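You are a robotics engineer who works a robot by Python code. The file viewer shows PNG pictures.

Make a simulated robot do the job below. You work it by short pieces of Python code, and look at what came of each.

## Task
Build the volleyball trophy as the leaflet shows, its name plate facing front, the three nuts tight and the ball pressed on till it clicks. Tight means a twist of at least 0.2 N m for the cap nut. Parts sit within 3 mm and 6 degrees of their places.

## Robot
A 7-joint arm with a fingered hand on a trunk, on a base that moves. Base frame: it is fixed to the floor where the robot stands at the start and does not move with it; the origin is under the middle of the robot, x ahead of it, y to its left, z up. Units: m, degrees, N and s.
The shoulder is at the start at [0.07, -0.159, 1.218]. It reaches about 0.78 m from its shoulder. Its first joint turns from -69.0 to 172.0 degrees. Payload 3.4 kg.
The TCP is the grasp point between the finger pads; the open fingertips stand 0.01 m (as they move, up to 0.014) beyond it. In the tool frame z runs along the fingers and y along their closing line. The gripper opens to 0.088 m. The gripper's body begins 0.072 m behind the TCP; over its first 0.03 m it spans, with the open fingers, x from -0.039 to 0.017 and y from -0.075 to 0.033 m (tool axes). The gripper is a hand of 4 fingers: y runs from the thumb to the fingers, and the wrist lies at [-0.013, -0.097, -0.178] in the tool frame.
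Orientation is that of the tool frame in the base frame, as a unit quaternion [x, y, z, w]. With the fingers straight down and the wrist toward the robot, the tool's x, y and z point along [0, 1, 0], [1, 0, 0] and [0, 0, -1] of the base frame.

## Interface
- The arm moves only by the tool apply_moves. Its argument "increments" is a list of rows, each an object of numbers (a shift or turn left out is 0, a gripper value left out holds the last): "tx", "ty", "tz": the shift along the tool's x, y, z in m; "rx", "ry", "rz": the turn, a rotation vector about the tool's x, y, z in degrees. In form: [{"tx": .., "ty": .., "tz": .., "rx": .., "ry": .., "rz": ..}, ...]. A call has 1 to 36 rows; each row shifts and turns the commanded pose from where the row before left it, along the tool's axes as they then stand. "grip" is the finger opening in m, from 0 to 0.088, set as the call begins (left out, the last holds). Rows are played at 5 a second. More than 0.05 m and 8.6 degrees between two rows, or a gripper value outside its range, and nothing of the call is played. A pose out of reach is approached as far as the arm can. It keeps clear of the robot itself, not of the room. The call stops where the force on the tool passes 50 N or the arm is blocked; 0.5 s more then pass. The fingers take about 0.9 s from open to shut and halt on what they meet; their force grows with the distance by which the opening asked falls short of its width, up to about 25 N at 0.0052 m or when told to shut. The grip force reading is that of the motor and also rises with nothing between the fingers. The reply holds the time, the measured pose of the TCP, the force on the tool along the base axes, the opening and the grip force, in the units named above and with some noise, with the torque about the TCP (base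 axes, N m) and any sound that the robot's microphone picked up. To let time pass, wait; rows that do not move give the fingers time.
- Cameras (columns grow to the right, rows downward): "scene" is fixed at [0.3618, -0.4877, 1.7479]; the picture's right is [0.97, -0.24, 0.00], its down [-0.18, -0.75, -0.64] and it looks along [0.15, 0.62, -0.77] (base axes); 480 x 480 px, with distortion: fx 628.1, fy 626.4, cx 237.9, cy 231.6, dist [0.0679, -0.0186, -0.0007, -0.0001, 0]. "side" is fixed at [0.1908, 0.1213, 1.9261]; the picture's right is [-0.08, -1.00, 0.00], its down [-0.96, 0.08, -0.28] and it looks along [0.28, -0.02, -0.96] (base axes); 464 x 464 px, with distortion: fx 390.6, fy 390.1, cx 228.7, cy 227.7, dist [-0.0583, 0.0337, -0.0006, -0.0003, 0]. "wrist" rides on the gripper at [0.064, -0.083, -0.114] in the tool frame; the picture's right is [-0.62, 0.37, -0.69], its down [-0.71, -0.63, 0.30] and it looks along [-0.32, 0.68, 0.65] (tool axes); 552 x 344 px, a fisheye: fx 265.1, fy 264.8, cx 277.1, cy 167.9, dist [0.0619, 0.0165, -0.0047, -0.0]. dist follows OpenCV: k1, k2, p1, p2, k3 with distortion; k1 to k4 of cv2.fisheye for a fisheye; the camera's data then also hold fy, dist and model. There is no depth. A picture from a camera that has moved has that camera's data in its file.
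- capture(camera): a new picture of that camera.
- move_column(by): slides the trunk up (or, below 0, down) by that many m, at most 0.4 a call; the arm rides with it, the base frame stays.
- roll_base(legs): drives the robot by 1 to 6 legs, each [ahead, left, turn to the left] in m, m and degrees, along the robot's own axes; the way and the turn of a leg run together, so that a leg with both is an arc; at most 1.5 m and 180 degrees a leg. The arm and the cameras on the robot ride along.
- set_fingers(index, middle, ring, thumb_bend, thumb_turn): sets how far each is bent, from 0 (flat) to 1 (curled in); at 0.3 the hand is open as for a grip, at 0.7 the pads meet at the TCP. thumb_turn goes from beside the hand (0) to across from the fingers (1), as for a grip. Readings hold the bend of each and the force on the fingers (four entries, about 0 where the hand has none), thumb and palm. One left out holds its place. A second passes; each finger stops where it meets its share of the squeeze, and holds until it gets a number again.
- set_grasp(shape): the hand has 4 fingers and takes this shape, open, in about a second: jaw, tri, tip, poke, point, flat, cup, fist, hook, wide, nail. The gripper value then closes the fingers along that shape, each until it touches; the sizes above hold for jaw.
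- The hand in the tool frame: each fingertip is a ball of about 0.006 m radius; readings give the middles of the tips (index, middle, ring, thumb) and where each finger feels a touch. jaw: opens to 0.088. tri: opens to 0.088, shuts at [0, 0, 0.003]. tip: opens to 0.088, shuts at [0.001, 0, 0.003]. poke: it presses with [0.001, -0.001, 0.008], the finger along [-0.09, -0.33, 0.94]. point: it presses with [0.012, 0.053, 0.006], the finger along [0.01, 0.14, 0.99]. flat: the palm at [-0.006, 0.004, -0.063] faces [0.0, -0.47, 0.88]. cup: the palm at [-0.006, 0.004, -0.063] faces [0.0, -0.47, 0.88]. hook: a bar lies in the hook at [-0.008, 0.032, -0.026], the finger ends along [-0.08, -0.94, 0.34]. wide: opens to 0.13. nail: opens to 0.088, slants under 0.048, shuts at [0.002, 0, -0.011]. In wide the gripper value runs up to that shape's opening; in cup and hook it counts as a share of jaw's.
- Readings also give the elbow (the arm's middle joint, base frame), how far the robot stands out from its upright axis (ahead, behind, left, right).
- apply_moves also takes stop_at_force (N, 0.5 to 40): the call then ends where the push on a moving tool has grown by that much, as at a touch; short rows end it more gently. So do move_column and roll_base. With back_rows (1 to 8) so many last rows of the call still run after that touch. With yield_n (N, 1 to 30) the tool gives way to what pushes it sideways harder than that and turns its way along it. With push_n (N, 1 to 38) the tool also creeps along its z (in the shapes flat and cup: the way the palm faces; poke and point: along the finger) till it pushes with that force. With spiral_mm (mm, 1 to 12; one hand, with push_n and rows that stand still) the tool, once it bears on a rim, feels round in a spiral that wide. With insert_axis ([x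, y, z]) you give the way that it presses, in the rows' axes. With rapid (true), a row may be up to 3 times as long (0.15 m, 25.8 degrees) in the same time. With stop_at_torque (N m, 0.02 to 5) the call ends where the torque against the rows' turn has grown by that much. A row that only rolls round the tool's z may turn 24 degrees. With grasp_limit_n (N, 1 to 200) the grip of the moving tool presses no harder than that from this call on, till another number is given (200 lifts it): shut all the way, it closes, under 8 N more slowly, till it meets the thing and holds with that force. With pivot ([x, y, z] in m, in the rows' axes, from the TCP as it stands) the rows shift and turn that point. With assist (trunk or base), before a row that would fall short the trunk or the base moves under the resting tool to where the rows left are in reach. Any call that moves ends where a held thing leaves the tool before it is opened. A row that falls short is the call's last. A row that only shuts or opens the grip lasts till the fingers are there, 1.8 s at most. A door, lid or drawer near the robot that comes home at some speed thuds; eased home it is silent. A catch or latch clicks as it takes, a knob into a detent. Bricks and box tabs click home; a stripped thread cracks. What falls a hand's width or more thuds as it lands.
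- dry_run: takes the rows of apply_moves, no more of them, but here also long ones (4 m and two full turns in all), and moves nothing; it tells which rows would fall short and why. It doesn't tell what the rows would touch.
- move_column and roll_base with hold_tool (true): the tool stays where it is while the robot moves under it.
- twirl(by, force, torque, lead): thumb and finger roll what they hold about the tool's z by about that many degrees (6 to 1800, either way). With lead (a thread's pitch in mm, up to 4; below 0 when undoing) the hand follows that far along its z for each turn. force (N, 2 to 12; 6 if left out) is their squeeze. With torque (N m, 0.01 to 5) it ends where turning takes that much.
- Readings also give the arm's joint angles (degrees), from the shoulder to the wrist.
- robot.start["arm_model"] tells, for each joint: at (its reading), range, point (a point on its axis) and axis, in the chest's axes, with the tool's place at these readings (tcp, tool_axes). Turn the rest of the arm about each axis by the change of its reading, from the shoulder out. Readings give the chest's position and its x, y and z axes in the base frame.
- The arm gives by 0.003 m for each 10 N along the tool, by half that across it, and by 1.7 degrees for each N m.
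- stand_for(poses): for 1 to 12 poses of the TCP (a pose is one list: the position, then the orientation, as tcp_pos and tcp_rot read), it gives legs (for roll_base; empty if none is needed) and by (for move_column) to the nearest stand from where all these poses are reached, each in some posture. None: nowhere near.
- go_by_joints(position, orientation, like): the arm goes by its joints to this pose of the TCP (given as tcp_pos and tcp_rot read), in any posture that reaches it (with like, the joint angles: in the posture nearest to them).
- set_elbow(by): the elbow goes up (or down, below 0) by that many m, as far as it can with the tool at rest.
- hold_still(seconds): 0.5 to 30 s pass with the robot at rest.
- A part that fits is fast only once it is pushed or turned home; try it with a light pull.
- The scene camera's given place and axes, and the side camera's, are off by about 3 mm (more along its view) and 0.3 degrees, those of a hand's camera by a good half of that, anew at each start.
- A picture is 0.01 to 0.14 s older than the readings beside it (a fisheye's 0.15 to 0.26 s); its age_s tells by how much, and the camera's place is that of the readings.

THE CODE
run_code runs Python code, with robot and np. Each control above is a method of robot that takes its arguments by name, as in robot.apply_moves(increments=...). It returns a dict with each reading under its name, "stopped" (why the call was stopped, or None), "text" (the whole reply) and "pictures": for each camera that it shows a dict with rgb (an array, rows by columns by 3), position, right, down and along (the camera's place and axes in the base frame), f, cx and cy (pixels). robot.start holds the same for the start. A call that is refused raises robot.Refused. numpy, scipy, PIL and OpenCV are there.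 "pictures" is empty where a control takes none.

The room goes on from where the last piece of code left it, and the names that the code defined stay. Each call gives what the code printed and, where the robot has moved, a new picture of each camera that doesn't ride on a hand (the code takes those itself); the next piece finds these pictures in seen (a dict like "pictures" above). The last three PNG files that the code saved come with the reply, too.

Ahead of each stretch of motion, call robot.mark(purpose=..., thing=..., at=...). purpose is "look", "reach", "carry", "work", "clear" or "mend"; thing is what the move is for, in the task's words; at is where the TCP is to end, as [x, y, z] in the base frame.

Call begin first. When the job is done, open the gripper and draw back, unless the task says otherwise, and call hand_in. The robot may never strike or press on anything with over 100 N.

Request:
begin()

```text
The code runs in /workdir/runs/start0.
time: 0.0
tcp_pos: [0.5714, -0.3386, 1.0207]
tcp_rot: [0.708, 0.707, 0.001, -0.001]
contact_force: [0.3, 0.6, 0.1]
ft_torque: [0.01, 0.0, 0.0]
gripper_width: 0.0877
finger_force: 0.0
shape: jaw
bend: [0.3, 0.3, 0.3, 0.3, 0.97]
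finger forces: [0.0, 0.1, 0.0, 0.1, 0.0, 0.0]
fingertips: [[0.0051, 0.0484, 0.0017], [-0.0092, 0.0503, 0.0027], [-0.0227, 0.05, 0.0004], [-0.0002, -0.0496, 0.0013]]
joint angles: [138.7, 27.3, -9.5, 88.8, 19.1, -12.3, -47.3]
elbow: [0.2518, -0.2917, 1.3842]
trunk travel left (down, up): [-0.84, 0.0]
robot x, y, heading: [-0.0012, 0.0, -0.3]
stands out: [0.637, 0.225, 0.226, 0.403]
chest position: [0.0011, -0.0008, 1.2181]
chest axes: [[1.0, 0.0, -0.0007], [0.0, 1.0, 0.0014], [0.0007, -0.0014, 1.0]]
at 0 s; pictures: scene, side
```

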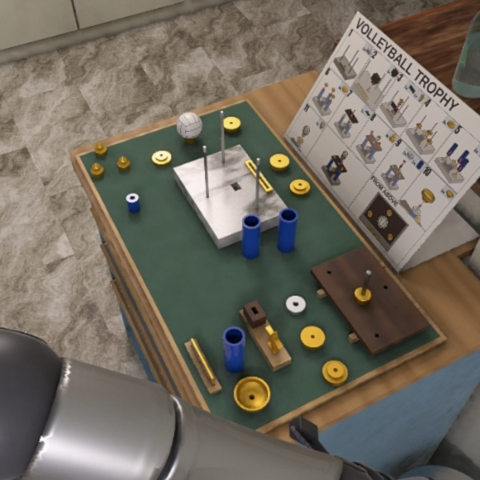

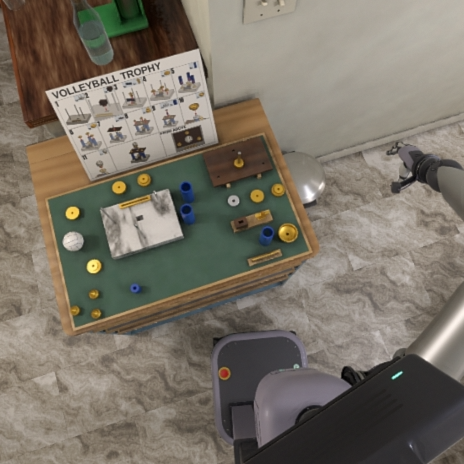

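```python
import numpy as np, cv2
from PIL import Image
print(robot.start.keys())
print(robot.start['arm_model'])
p=robot.start['pictures']
for k in p:
    print(k,{a:b for a,b in p[k].items() if a!='rgb'})
def crop(rgb,box,s,name):
    im=Image.fromarray(rgb).crop(box); im=im.resize((im.width*s,im.height*s),Image.LANCZOS); im.save(name)
crop(p['scene']['rgb'],(270,0,480,280),5,'a.png')
crop(p['side']['rgb'],(35,40,225,190),6,'b.png')
crop(p['scene']['rgb'],(60,80,460,440),3,'c.png')
```

```text
dict_keys(['stopped', 'text', 'time', 'tcp_pos', 'tcp_rot', 'contact_force', 'ft_torque', 'gripper_width', 'finger_force', 'shape', 'bend', 'finger forces', 'fingertips', 'joint angles', 'elbow', 'trunk travel left (down, up)', 'robot x, y, heading', 'stands out', 'chest position', 'chest axes', 'pictures', 'arm_model'])
{'at': [138.74, 27.3, -9.52, 88.82, 19.11, -12.28, -47.26], 'range': [[-66.0, 170.0], [-23.0, 147.0], [-147.0, 147.0], [2.0, 144.0], [-164.0, 164.0], [-115.0, 115.0], [-172.0, 172.0]], 'point': [[0.0691, -0.0904, 0.0005], [0.0691, -0.1571, 0.0006], [0.1183, -0.1955, 0.0567], [0.2527, -0.2893, 0.1675], [0.3348, -0.317, 0.1223], [0.4747, -0.3483, -0.0154], [0.5078, -0.3484, -0.0593]], 'axis': [[0.0, -1.0, 0.0014], [0.7522, -0.0009, -0.6589], [0.5855, -0.4577, 0.6691], [0.4225, 0.8767, 0.23], [0.7038, -0.1574, -0.6927], [-0.5862, -0.6795, -0.4412], [0.6024, -0.0015, -0.7982]], 'slides': [False, False, False, False, False, False, False], 'tcp': [0.5717, -0.3361, -0.1932], 'tool_axes': [[0.0, 1.0, -0.0019], [1.0, 0.0, 0.0008], [0.0008, -0.0019, -1.0]]}
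scene {'position': array([ 0.3618, -0.4877,  1.7479]), 'right': array([ 0.9712, -0.2384,  0.    ]), 'down': array([-0.184 , -0.7498, -0.6355]), 'along': array([ 0.1515,  0.6172, -0.7721]), 'f': 628.1, 'cx': 237.9, 'cy': 231.6, 'fy': 626.4, 'dist': array([ 0.0679, -0.0186, -0.0007, -0.0001,  0.    ]), 'model': 'radial', 'age_s': 0.101}
wrist {'position': array([ 0.4903, -0.2747,  1.1359]), 'right': array([ 0.3699, -0.6201,  0.6918]), 'down': array([-0.6291, -0.7152, -0.3047]), 'along': array([ 0.6837, -0.3225, -0.6547]), 'f': 265.1, 'cx': 277.1, 'cy': 167.9, 'fy': 264.8, 'dist': array([ 0.0619,  0.0165, -0.0047, -0.    ]), 'model': 'fisheye', 'age_s': 0.22}
side {'position': array([0.1908, 0.1213, 1.9261]), 'right': array([-0.0839, -0.9965,  0.    ]), 'down': array([-0.9553,  0.0805, -0.2844]), 'along': array([ 0.2834, -0.0239, -0.9587]), 'f': 390.6, 'cx': 228.7, 'cy': 227.7, 'fy': 390.1, 'dist': array([-0.0583,  0.0337, -0.0006, -0.0003,  0.    ]), 'model': 'radial', 'age_s': 0.105}
at 0 s; pictures: a.png, b.png, c.png
```

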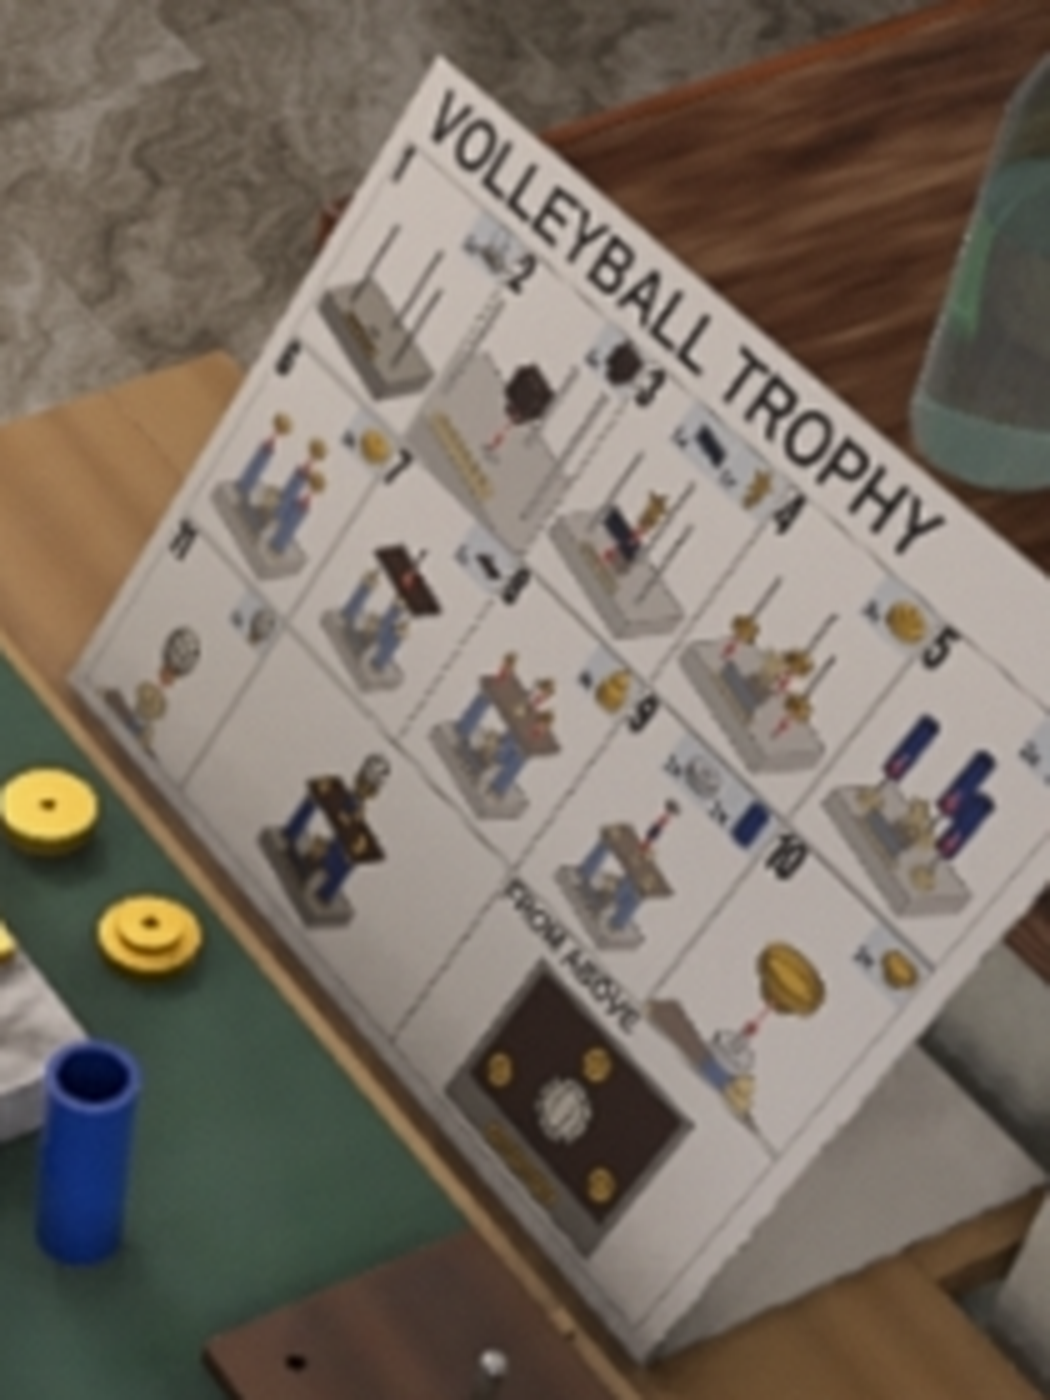

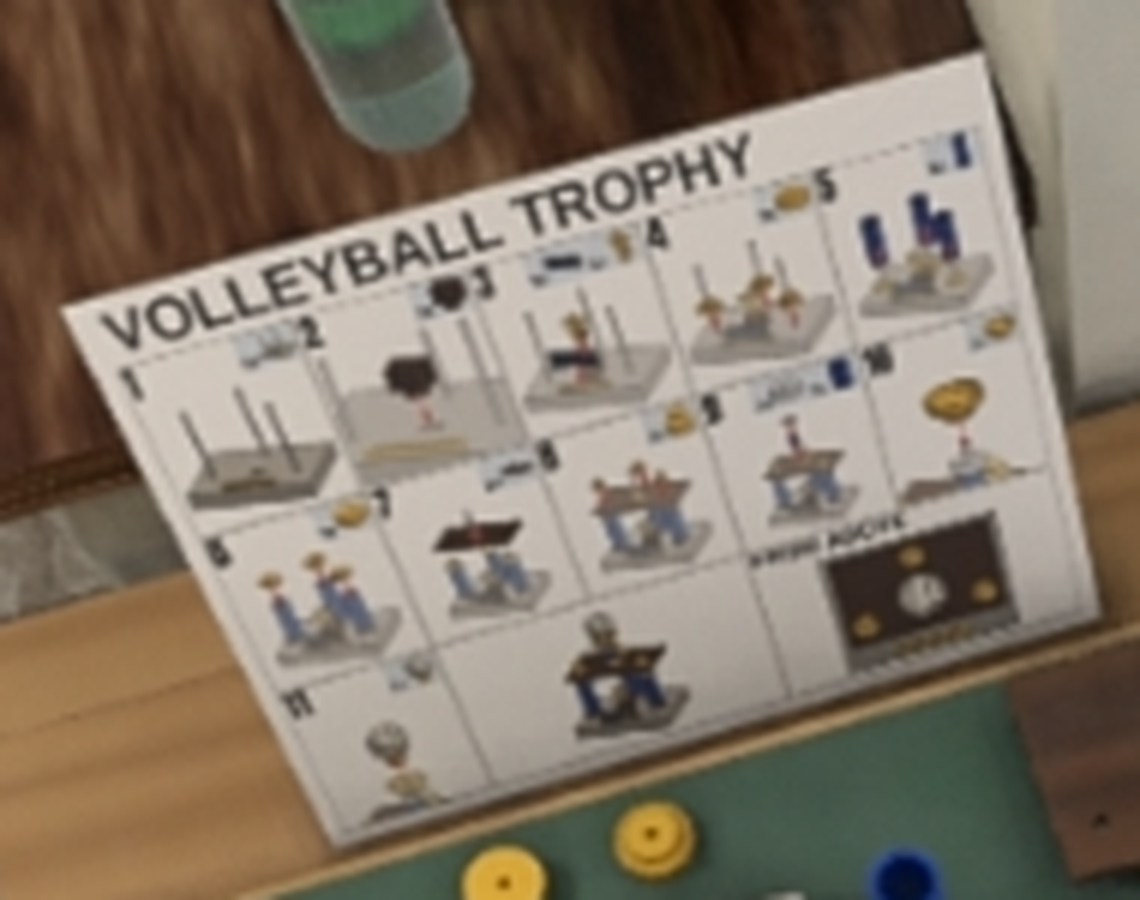

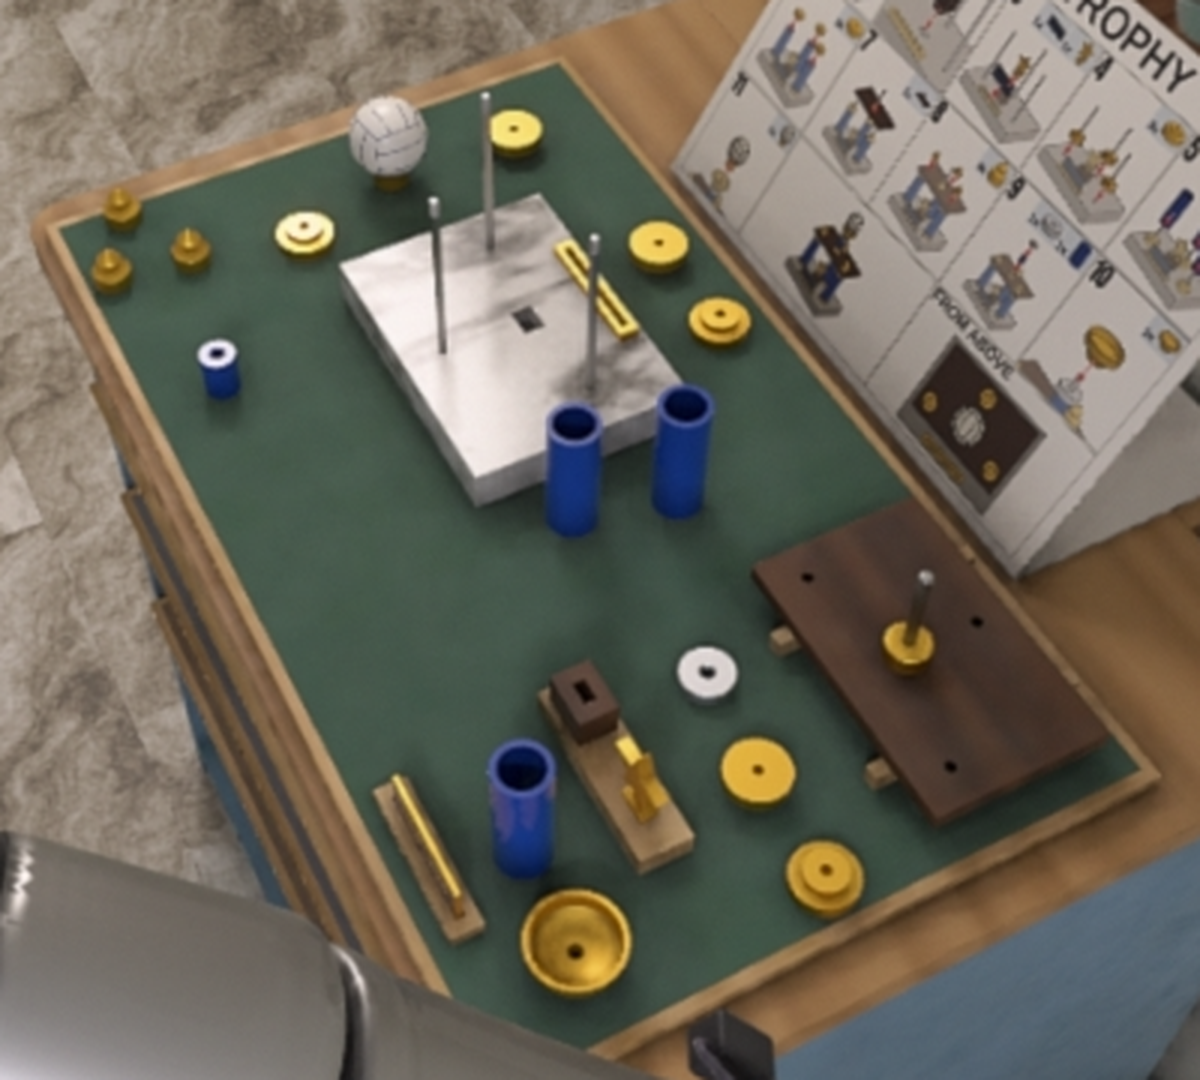

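```python
def avg(cam,n=12):
    acc=None
    for i in range(n):
        r=robot.capture(camera=cam); pc=r['pictures'][cam]
        a=pc['rgb'].astype(np.float32); acc=a if acc is None else acc+a
    pc=dict(pc); pc['rgb']=np.clip(acc/n+0.5,0,255).astype(np.uint8); pc['rgbf']=acc/n
    return pc
S0=avg('scene'); D0=avg('side'); W0=avg('wrist',2)
print(r['text'] if 'r' in dir() else '')
def rect(pc,quad,size,name):
    w,h=size
    H=cv2.getPerspectiveTransform(np.float32(quad),np.float32([[0,0],[w,0],[w,h],[0,h]]))
    im=cv2.warpPerspective(pc['rgbf'],H,(w,h),flags=cv2.INTER_LANCZOS4)
    bl=cv2.GaussianBlur(im,(0,0),5)
    im=np.clip(im+0.8*(im-bl),0,255).astype(np.uint8)
    Image.fromarray(im).save(name)
rect(D0,[(45,90.5),(198.5,48.5),(218.5,143),(90.5,181)],(1500,1050),'a.png')
rect(S0,[(357.5,11),(505,130),(398,272),(283,136)],(1500,1050),'b.png')
Image.fromarray(W0['rgb']).resize((1104,688)).save('c.png')
```

```text
at 0 s; pictures: a.png, b.png, c.png
```

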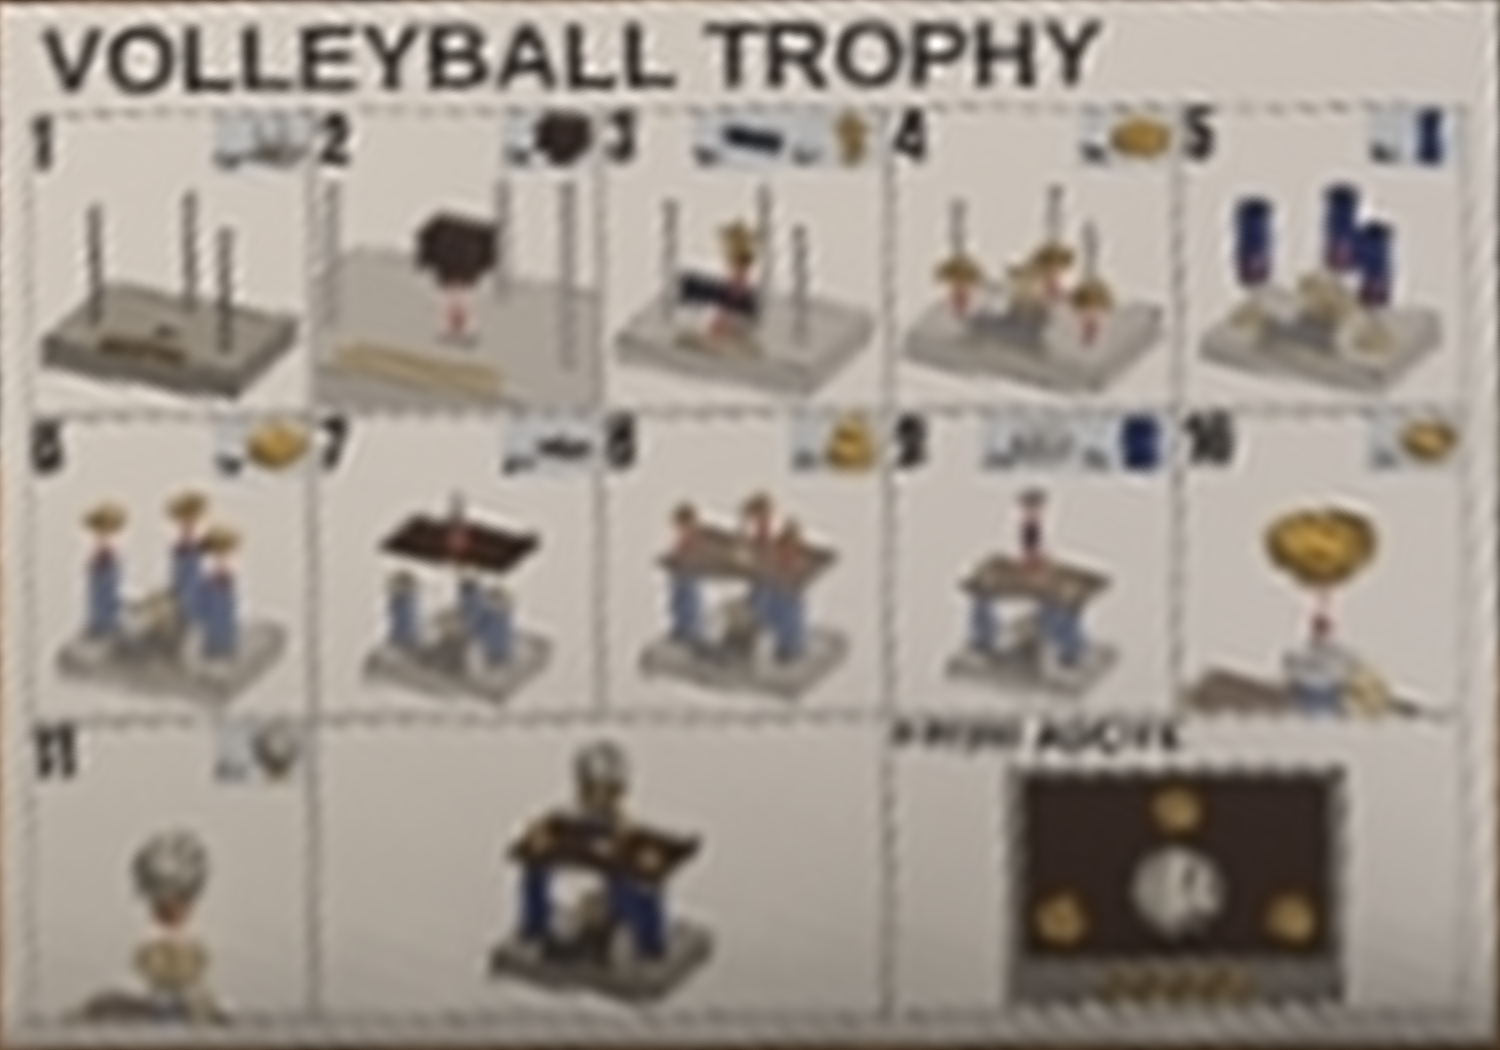

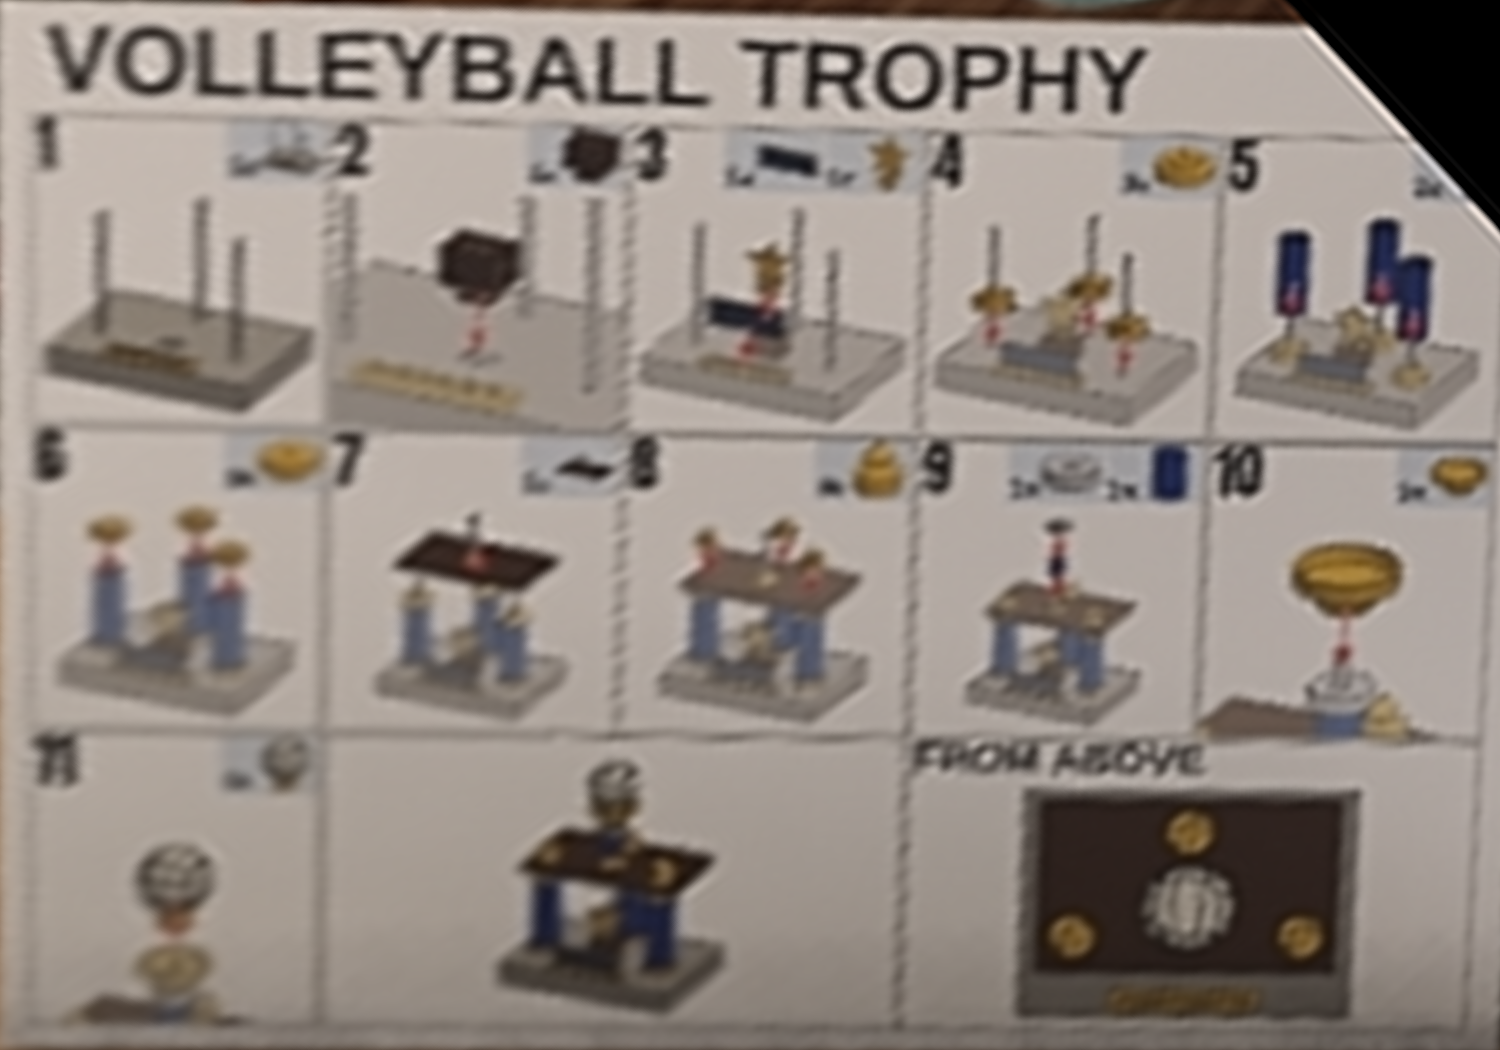

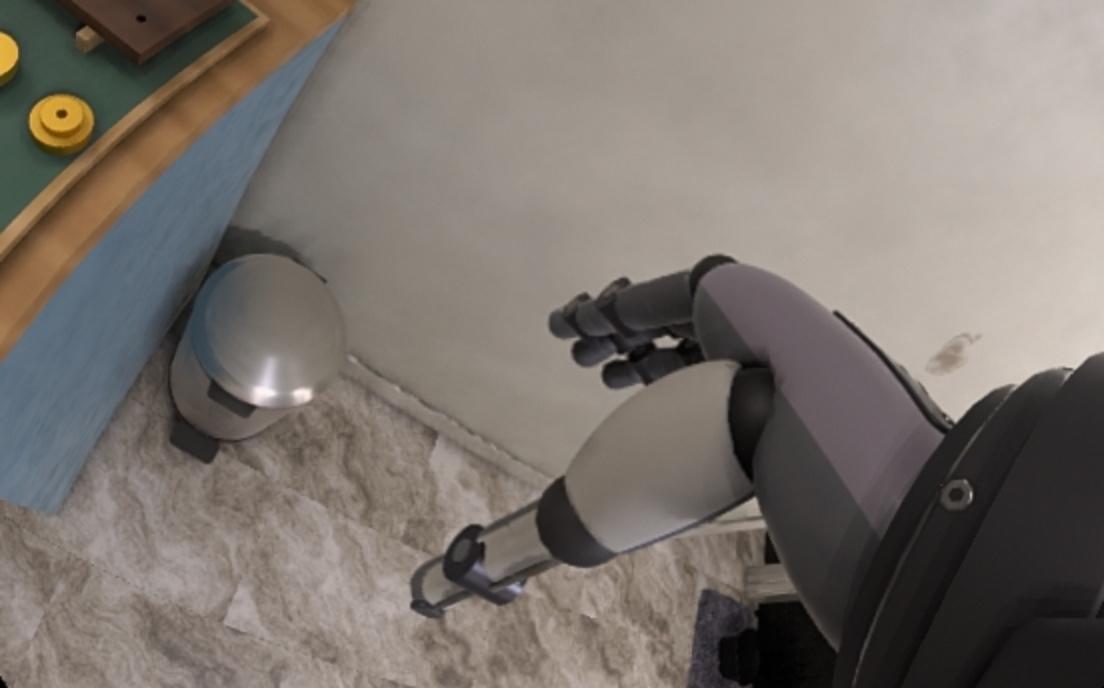

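```python
from scipy.spatial.transform import Rotation as Rot
def camR(pc): 
    R=np.array([pc['right'],pc['down'],pc['along']],float)
    u,s,vt=np.linalg.svd(R); return u@vt
def Kmat(pc): return np.array([[pc['f'],0,pc['cx']],[0,pc['fy'],pc['cy']],[0,0,1.]])
def proj(pc,P):
    P=np.atleast_2d(np.array(P,float)); X=(P-pc['position'])@camR(pc).T
    if pc['model']=='fisheye':
        r=np.hypot(X[:,0],X[:,1]); th=np.arctan2(r,X[:,2]); k=pc['dist']
        td=th*(1+k[0]*th**2+k[1]*th**4+k[2]*th**6+k[3]*th**8)
        s=td/np.maximum(r,1e-12)
        return np.stack([pc['f']*X[:,0]*s+pc['cx'],pc['fy']*X[:,1]*s+pc['cy']],1)
    uv,_=cv2.projectPoints(X.reshape(-1,1,3),np.zeros(3),np.zeros(3),Kmat(pc),np.array(pc['dist'],float))
    return uv.reshape(-1,2)
def ray(pc,uv):
    uv=np.array(uv,float)
    if pc['model']=='fisheye':
        x=(uv[0]-pc['cx'])/pc['f']; y=(uv[1]-pc['cy'])/pc['fy']; td=np.hypot(x,y); k=pc['dist']; th=td
        for i in range(30):
            f=th*(1+k[0]*th**2+k[1]*th**4+k[2]*th**6+k[3]*th**8)-td
            th-=f/(1+3*k[0]*th**2+5*k[1]*th**4+7*k[2]*th**6+9*k[3]*th**8)
        d=np.array([x/td*np.sin(th),y/td*np.sin(th),np.cos(th)])
    else:
        n=cv2.undistortPoints(uv.reshape(1,1,2),Kmat(pc),np.array(pc['dist'],float)).ravel()
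        d=np.array([n[0],n[1],1.])
    d=camR(pc).T@d; return d/np.linalg.norm(d)
def onz(pc,uv,z):
    d=ray(pc,uv); return pc['position']+d*(z-pc['position'][2])/d[2]
def tri(obs):
    A=np.zeros((3,3)); b=np.zeros(3)
    for pc,uv in obs:
        d=ray(pc,uv); M=np.eye(3)-np.outer(d,d); A+=M; b+=M@pc['position']
    P=np.linalg.solve(A,b)
    return P,[np.round(proj(pc,P)[0]-uv,2) for pc,uv in obs]
from PIL import ImageDraw
def zoom(pc,box,s,name=None,pts=None,grid=10,gain=1.0,gamma=1.0):
    x0,y0,x1,y1=box
    src=pc.get('rgbf',pc['rgb'].astype(np.float32))
    M=np.array([[s,0,-(x0)*s],[0,s,-(y0)*s]],float)
    im=cv2.warpAffine(src,M,(int((x1-x0)*s),int((y1-y0)*s)),flags=cv2.INTER_CUBIC)
    im=255*(np.clip(im*gain,0,255)/255)**gamma
    im=Image.fromarray(im.astype(np.uint8)); d=ImageDraw.Draw(im)
    if grid:
        for x in range(int(np.ceil(x0/grid))*grid,int(x1),grid):
            d.line([((x-x0)*s,0),((x-x0)*s,8)],fill=(255,0,0)); d.text(((x-x0)*s+2,8),str(x),fill=(255,0,0))
        for y in range(int(np.ceil(y0/grid))*grid,int(y1),grid):
            d.line([(0,(y-y0)*s),(8,(y-y0)*s)],fill=(255,0,0)); d.text((10,(y-y0)*s-5),str(y),fill=(255,0,0))
    if pts is not None:
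        for u,v in proj(pc,pts):
            X=(u-x0)*s;Y=(v-y0)*s; d.ellipse([X-1.5,Y-1.5,X+1.5,Y+1.5],fill=(255,0,255))
    if name: im.save(name)
    return im
zoom(S0,(70,95,320,270),6,'a.png')
zoom(S0,(170,230,450,430),5,'b.png')
zoom(D0,(40,125,320,340),5,'c.png')
```

```text
at 0 s; pictures: a.png, b.png, c.png
```

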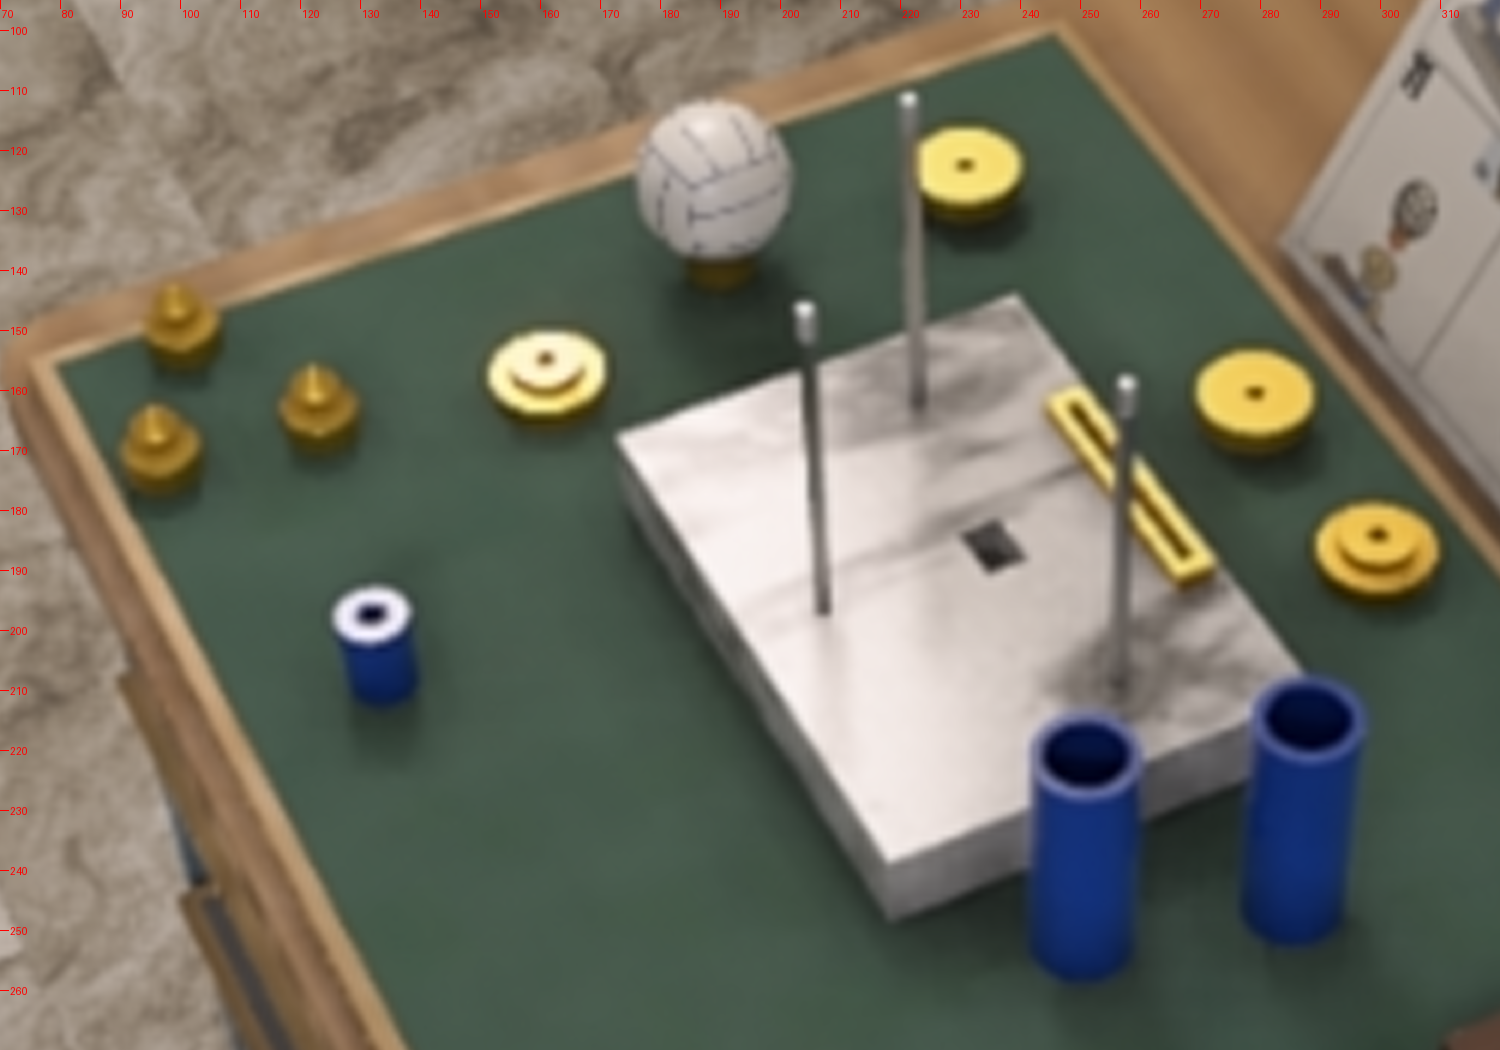

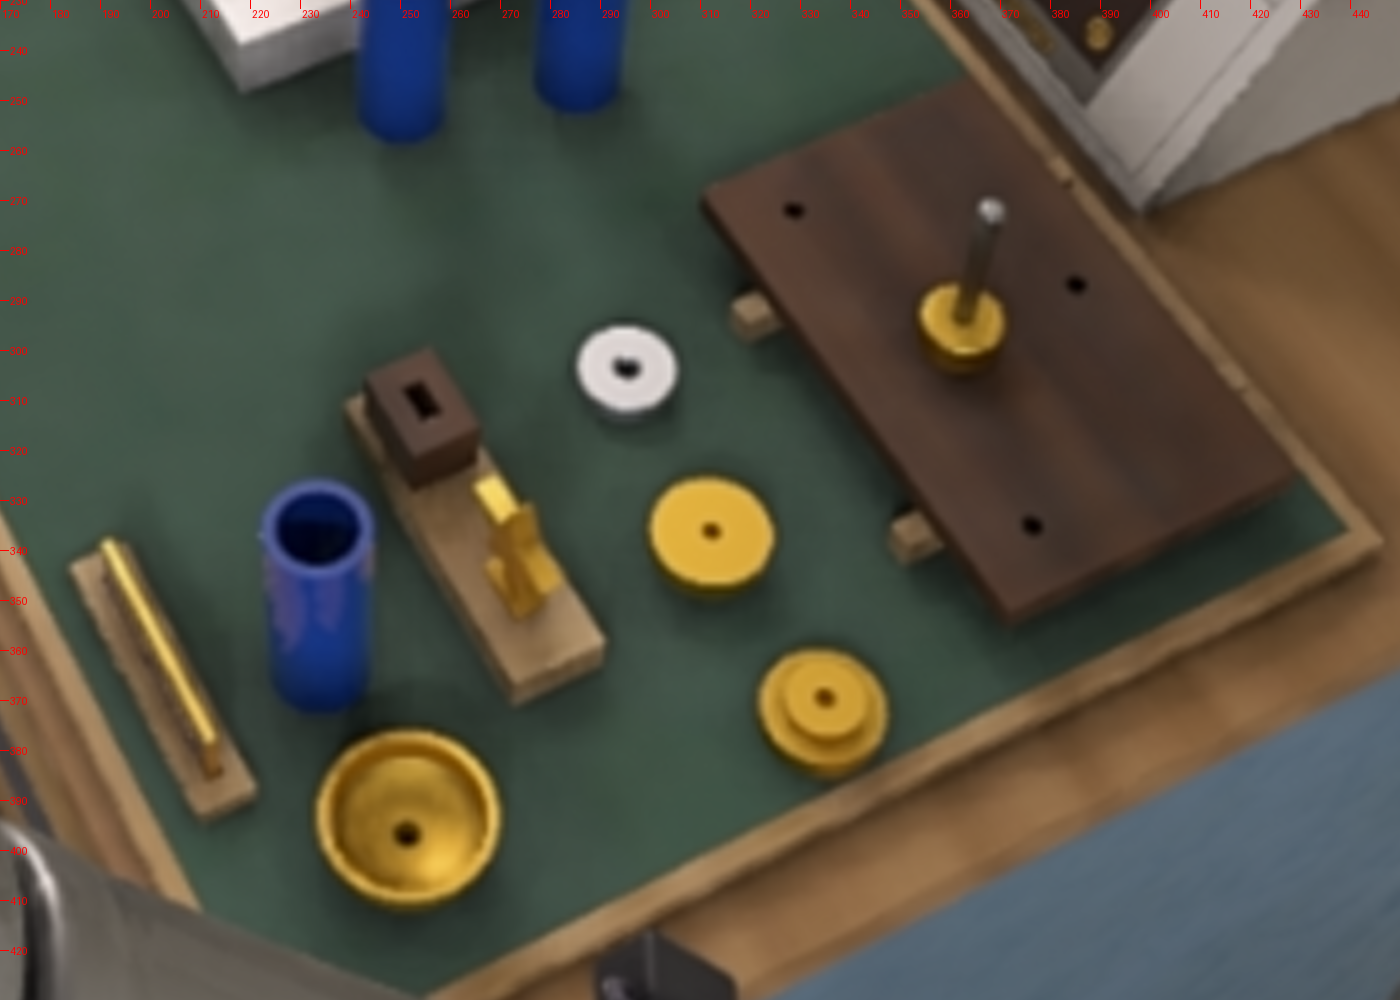

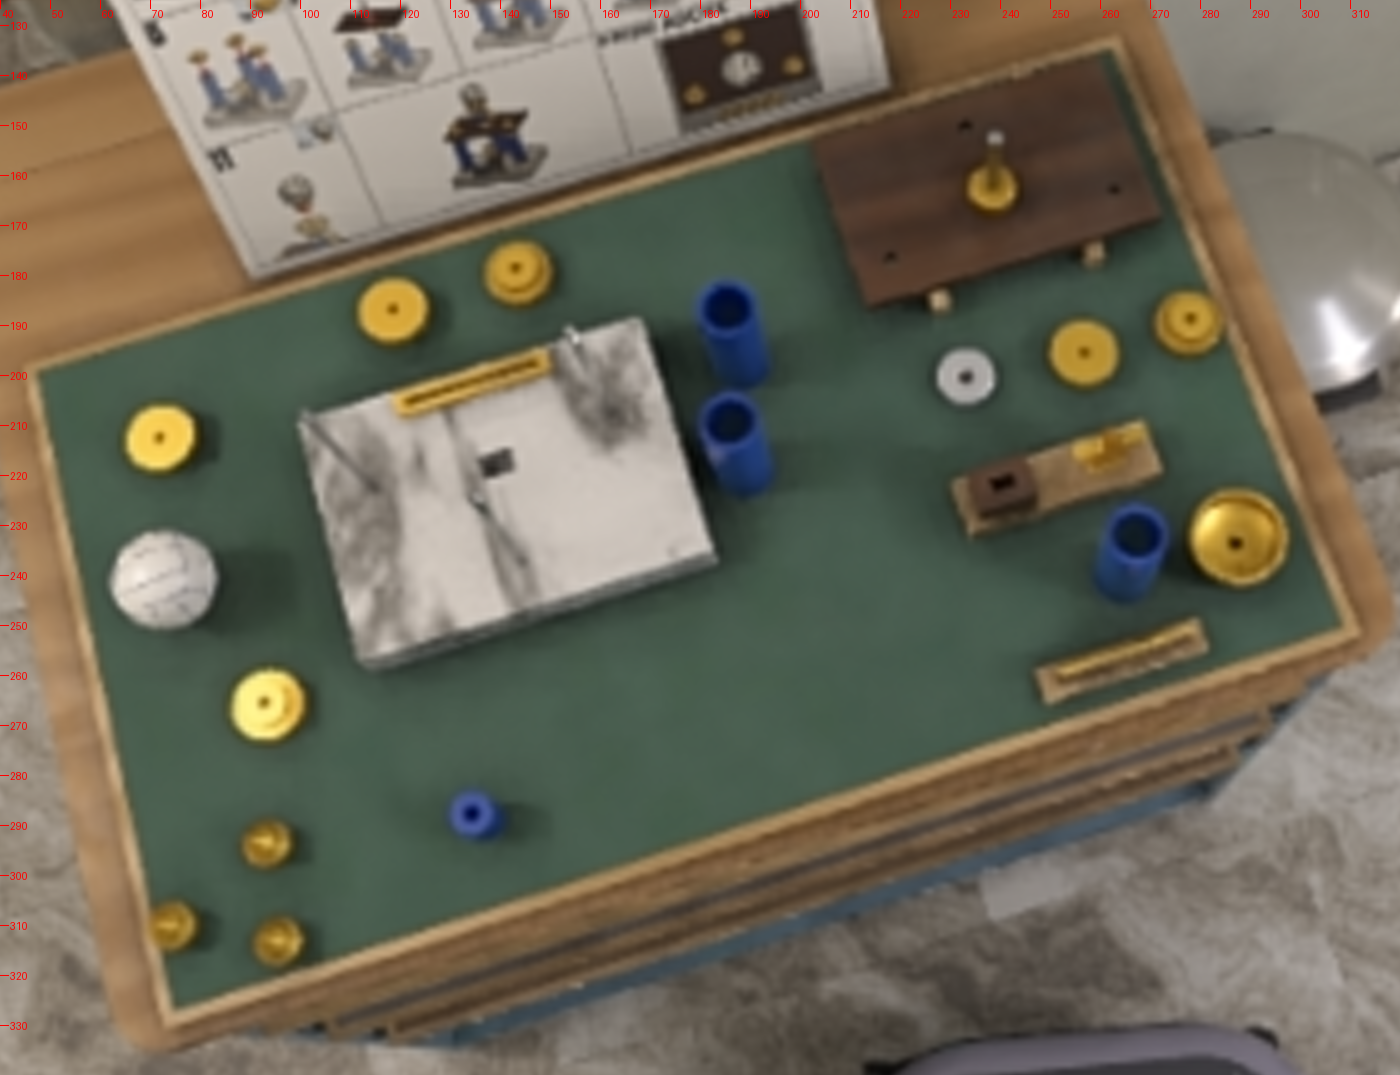

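```python
a=lambda x,y:(70+x/6,95+y/6)
b=lambda x,y:(170+x/5,230+y/5)
c=lambda x,y:(40+x/5,125+y/5)
pairs={
'capA':(a(965,164),c(159.5,437.5)),
'capB':(a(1255,393),c(392.5,309)),
'capC':(b(711,531),c(1084,352.5)),
'colA':(a(546,359),c(264,703)),
'colB':(a(1378,535),c(516,268)),
'colC':(b(825,697),c(1190,318.5)),
'spacer':(a(372,614),c(471.5,814)),
'washer':(b(627,368),c(965.5,376.5)),
'tubeA':(a(1086,756),c(730,422)),
'tubeB':(a(1308,719),c(726,309)),
'tubeC':(b(319,528),c(1137,535)),
'cuphole':(b(406,834),c(1235.5,543)),
'cuprim':(b(408,818),c(1239,537)),
'ball':(a(714,180),c(164,580)),
'rodL':(a(909,100),c(305,415)),
'rodN':(a(805,310),c(478,502)),
'rodR':(a(1127,383),c(571,333)),
'socket':(a(994,547),c(497,463)),
'blockslot':(b(421,401),c(1002,483)),
'stud':(b(991,209),c(995,138)),
'h1':(b(794,210),c(890,256)),
'h2':(b(1076,285),c(965,125.5)),
'h3':(b(1032,526),c(1114,189)),
'baseNL':(a(615,437),c(360,659)),
'baseNR':(a(888,862),c(715,552)),
'baseFL':(a(1017,293),c(297,420)),
'nut1':(a(176,292),c(168,926)),
'nut2':(a(314,374),c(262,844)),
'nut3':(a(156,414),c(274,943)),
'plateL':(b(107,541),c(1058,671)),
'plateR':(b(212,739),c(1195,629)),
'slotL':(a(1075,402),c(405,402)),
'slotR':(a(1190,560),c(540,362)),
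'deckNL':(b(703,190),c(866,303)),
'deckNR':(b(1012,612),c(1164,213)),
'matFL':(a(1055,33),c(38,375)),
'matNL':(a(55,366),c(172,1012)),
}
PT={}
for k,(u,v) in pairs.items():
    P,e=tri([(S0,u),(D0,v)]); PT[k]=P; print(k,np.round(P,4),e)
```

```text
capA [0.6026 0.5582 0.826 ] [array([ 0.07, -0.04]), array([0.02, 0.06])]
capB [0.6736 0.4177 0.8251] [array([ 0.23, -0.15]), array([0.05, 0.18])]
capC [6.100e-01 8.000e-04 8.243e-01] [array([ 0.26, -0.15]), array([0.04, 0.16])]
colA [0.4354 0.493  0.8252] [array([ 0.02, -0.01]), array([0.01, 0.02])]
colB [0.6946 0.3418 0.8248] [array([ 0.12, -0.08]), array([0.02, 0.09])]
colC [ 0.6265 -0.0657  0.8245] [array([ 0.3 , -0.17]), array([0.04, 0.18])]
spacer [0.3595 0.3707 0.8413] [array([-0.03,  0.01]), array([-0.01, -0.02])]
washer [0.6033 0.0731 0.8175] [array([ 0.12, -0.07]), array([0.02, 0.08])]
tubeA [0.5572 0.2097 0.8985] [array([ 0.16, -0.09]), array([0.03, 0.12])]
tubeB [0.6254 0.2084 0.8979] [array([ 0.18, -0.11]), array([0.03, 0.13])]
tubeC [ 0.4731 -0.0089  0.8984] [array([ 0.18, -0.1 ]), array([0.03, 0.11])]
cuphole [ 0.4849 -0.0765  0.8185] [array([ 0.41, -0.23]), array([0.07, 0.24])]
cuprim [ 0.4852 -0.0769  0.8304] [array([ 0.38, -0.22]), array([0.07, 0.22])]
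ball [0.5067 0.5434 0.8501] [array([-0.06,  0.03]), array([-0.01, -0.05])]
rodL [0.5534 0.4234 0.9743] [array([-0.11,  0.07]), array([-0.02, -0.09])]
rodN [0.4997 0.334  0.9762] [array([-0.97,  0.57]), array([-0.19, -0.76])]
rodR [0.5871 0.2838 0.9744] [array([-0.11,  0.07]), array([-0.02, -0.08])]
socket [0.5637 0.3521 0.8414] [array([ 0.17, -0.1 ]), array([0.03, 0.13])]
blockslot [0.5247 0.0591 0.8474] [array([ 0.26, -0.15]), array([0.04, 0.17])]
stud [0.7128 0.0475 0.9115] [array([ 0.23, -0.14]), array([0.03, 0.15])]
h1 [0.6773 0.1126 0.8354] [array([ 0.57, -0.34]), array([0.09, 0.38])]
h2 [0.7625 0.0596 0.8337] [array([ 0.42, -0.26]), array([0.05, 0.27])]
h3 [ 0.7109 -0.0278  0.835 ] [array([ 0.49, -0.29]), array([0.06, 0.3 ])]
baseNL [0.4516 0.4322 0.8422] [array([ 0.52, -0.29]), array([0.11, 0.41])]
baseNR [0.4991 0.2273 0.8436] [array([-0.17,  0.1 ]), array([-0.03, -0.12])]
baseFL [0.6008 0.4703 0.8409] [array([ 0.15, -0.09]), array([0.03, 0.12])]
nut1 [0.3125 0.5407 0.8397] [array([-0.67,  0.31]), array([-0.14, -0.54])]
nut2 [0.3539 0.4892 0.8388] [array([-0.71,  0.35]), array([-0.15, -0.56])]
nut3 [0.2991 0.4821 0.8387] [array([-0.83,  0.38]), array([-0.18, -0.65])]
plateL [0.4129 0.0371 0.8384] [array([ 0.52, -0.28]), array([0.1 , 0.32])]
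plateR [ 0.4303 -0.0426  0.843 ] [array([ 0.13, -0.07]), array([0.03, 0.08])]
slotL [0.6041 0.4041 0.8491] [array([-0.1 ,  0.06]), array([-0.02, -0.08])]
slotR [0.6225 0.3241 0.8486] [array([-0.05,  0.03]), array([-0.01, -0.04])]
deckNL [0.6486 0.1294 0.8343] [array([ 0.42, -0.25]), array([0.07, 0.29])]
deckNR [ 0.6922 -0.0564  0.8357] [array([ 0.4 , -0.23]), array([0.05, 0.24])]
matFL [0.6573 0.642  0.8098] [array([-0.36,  0.24]), array([-0.08, -0.31])]
matNL [0.2664 0.5497 0.8069] [array([ 0.01, -0.01]), array([0.  , 0.01])]
at 0 s; pictures: none, as the robot has not moved
```

```python
zoom(D0,(150,230,350,460),5,'a.png')
zoom(S0,(175,290,295,400),10,'b.png',gamma=0.8)
zoom(D0,(220,195,300,275),14,'c.png',gamma=0.8)
AM=robot.start['arm_model']
q0=np.array(AM['at']); JR=np.array(AM['range']); JP=np.array(AM['point']); JA=np.array(AM['axis']); JA/=np.linalg.norm(JA,axis=1)[:,None]
T0=np.eye(4); T0[:3,3]=AM['tcp']; Rt=np.array(AM['tool_axes']).T; u_,s_,vt_=np.linalg.svd(Rt); T0[:3,:3]=u_@vt_
def fk(q,full=False):
    T=np.eye(4); pts=[];axs=[]
    for i in range(7):
        pts.append(T[:3,:3]@JP[i]+T[:3,3]); axs.append(T[:3,:3]@JA[i])
        R=Rot.from_rotvec(JA[i]*np.radians(q[i]-q0[i])).as_matrix()
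        M=np.eye(4); M[:3,:3]=R; M[:3,3]=JP[i]-R@JP[i]; T=T@M
    T=T@T0
    return (T,np.array(pts),np.array(axs)) if full else T
T,pts,axs=fk(np.zeros(7),True); print(np.round(pts,3),np.round(axs,2),np.round(T,3))
print('j7 axis in tool',T0[:3,:3].T@JA[6], 'j7 pt',T0[:3,:3].T@(JP[6]-T0[:3,3]),'j6 pt',T0[:3,:3].T@(JP[5]-T0[:3,3]))
for nm,uv in dict(tblNL=(68,335),tblNR=(318,252),tblFR=(258,98),tblFL=(26,146)).items(): print(nm,onz(D0,uv,0.805))
print(tri([(S0,(357.5,11)),(D0,(45,90.5))]),tri([(S0,(398,272)),(D0,(218,143))]),tri([(S0,(283,136)),(D0,(90.5,181))]))
```

```text
[[ 0.069 -0.09   0.   ]
 [ 0.069 -0.157  0.001]
 [ 0.069 -0.157 -0.083]
 [ 0.041 -0.157 -0.279]
 [ 0.069 -0.158 -0.373]
 [ 0.07  -0.158 -0.571]
 [ 0.07  -0.158 -0.626]] [[ 0. -1.  0.]
 [-1.  0. -0.]
 [ 0. -0. -1.]
 [-0.  1. -0.]
 [ 0. -0. -1.]
 [-0. -1.  0.]
 [ 0. -0. -1.]] [[ 0.     0.799 -0.601  0.04 ]
 [ 1.    -0.001 -0.001 -0.146]
 [-0.001 -0.601 -0.799 -0.772]
 [ 0.     0.     0.     1.   ]]
j7 axis in tool [1.70372115e-05 6.01757863e-01 7.98678580e-01] j7 pt [-0.01255444 -0.06379287 -0.13392747] j6 pt [-0.01253787 -0.09685774 -0.17785404]
tblNL [0.24707292 0.56809842 0.805     ]
tblNR [ 0.42547161 -0.16280573  0.805     ]
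tblFR [ 0.96522932 -0.04230742  0.805     ]
tblFL [0.85284562 0.72505474 0.805     ]
(array([0.85693731, 0.54610218, 1.06548344]), [array([ 0.41, -0.35]), array([0.1 , 0.39])]) (array([0.81035785, 0.10376462, 0.80193061]), [array([-0.34,  0.2 ]), array([-0.04, -0.22])]) (array([0.71069303, 0.51167967, 0.80330937]), [array([ 0.16, -0.11]), array([0.03, 0.13])])
at 0 s; pictures: a.png, b.png, c.png
```

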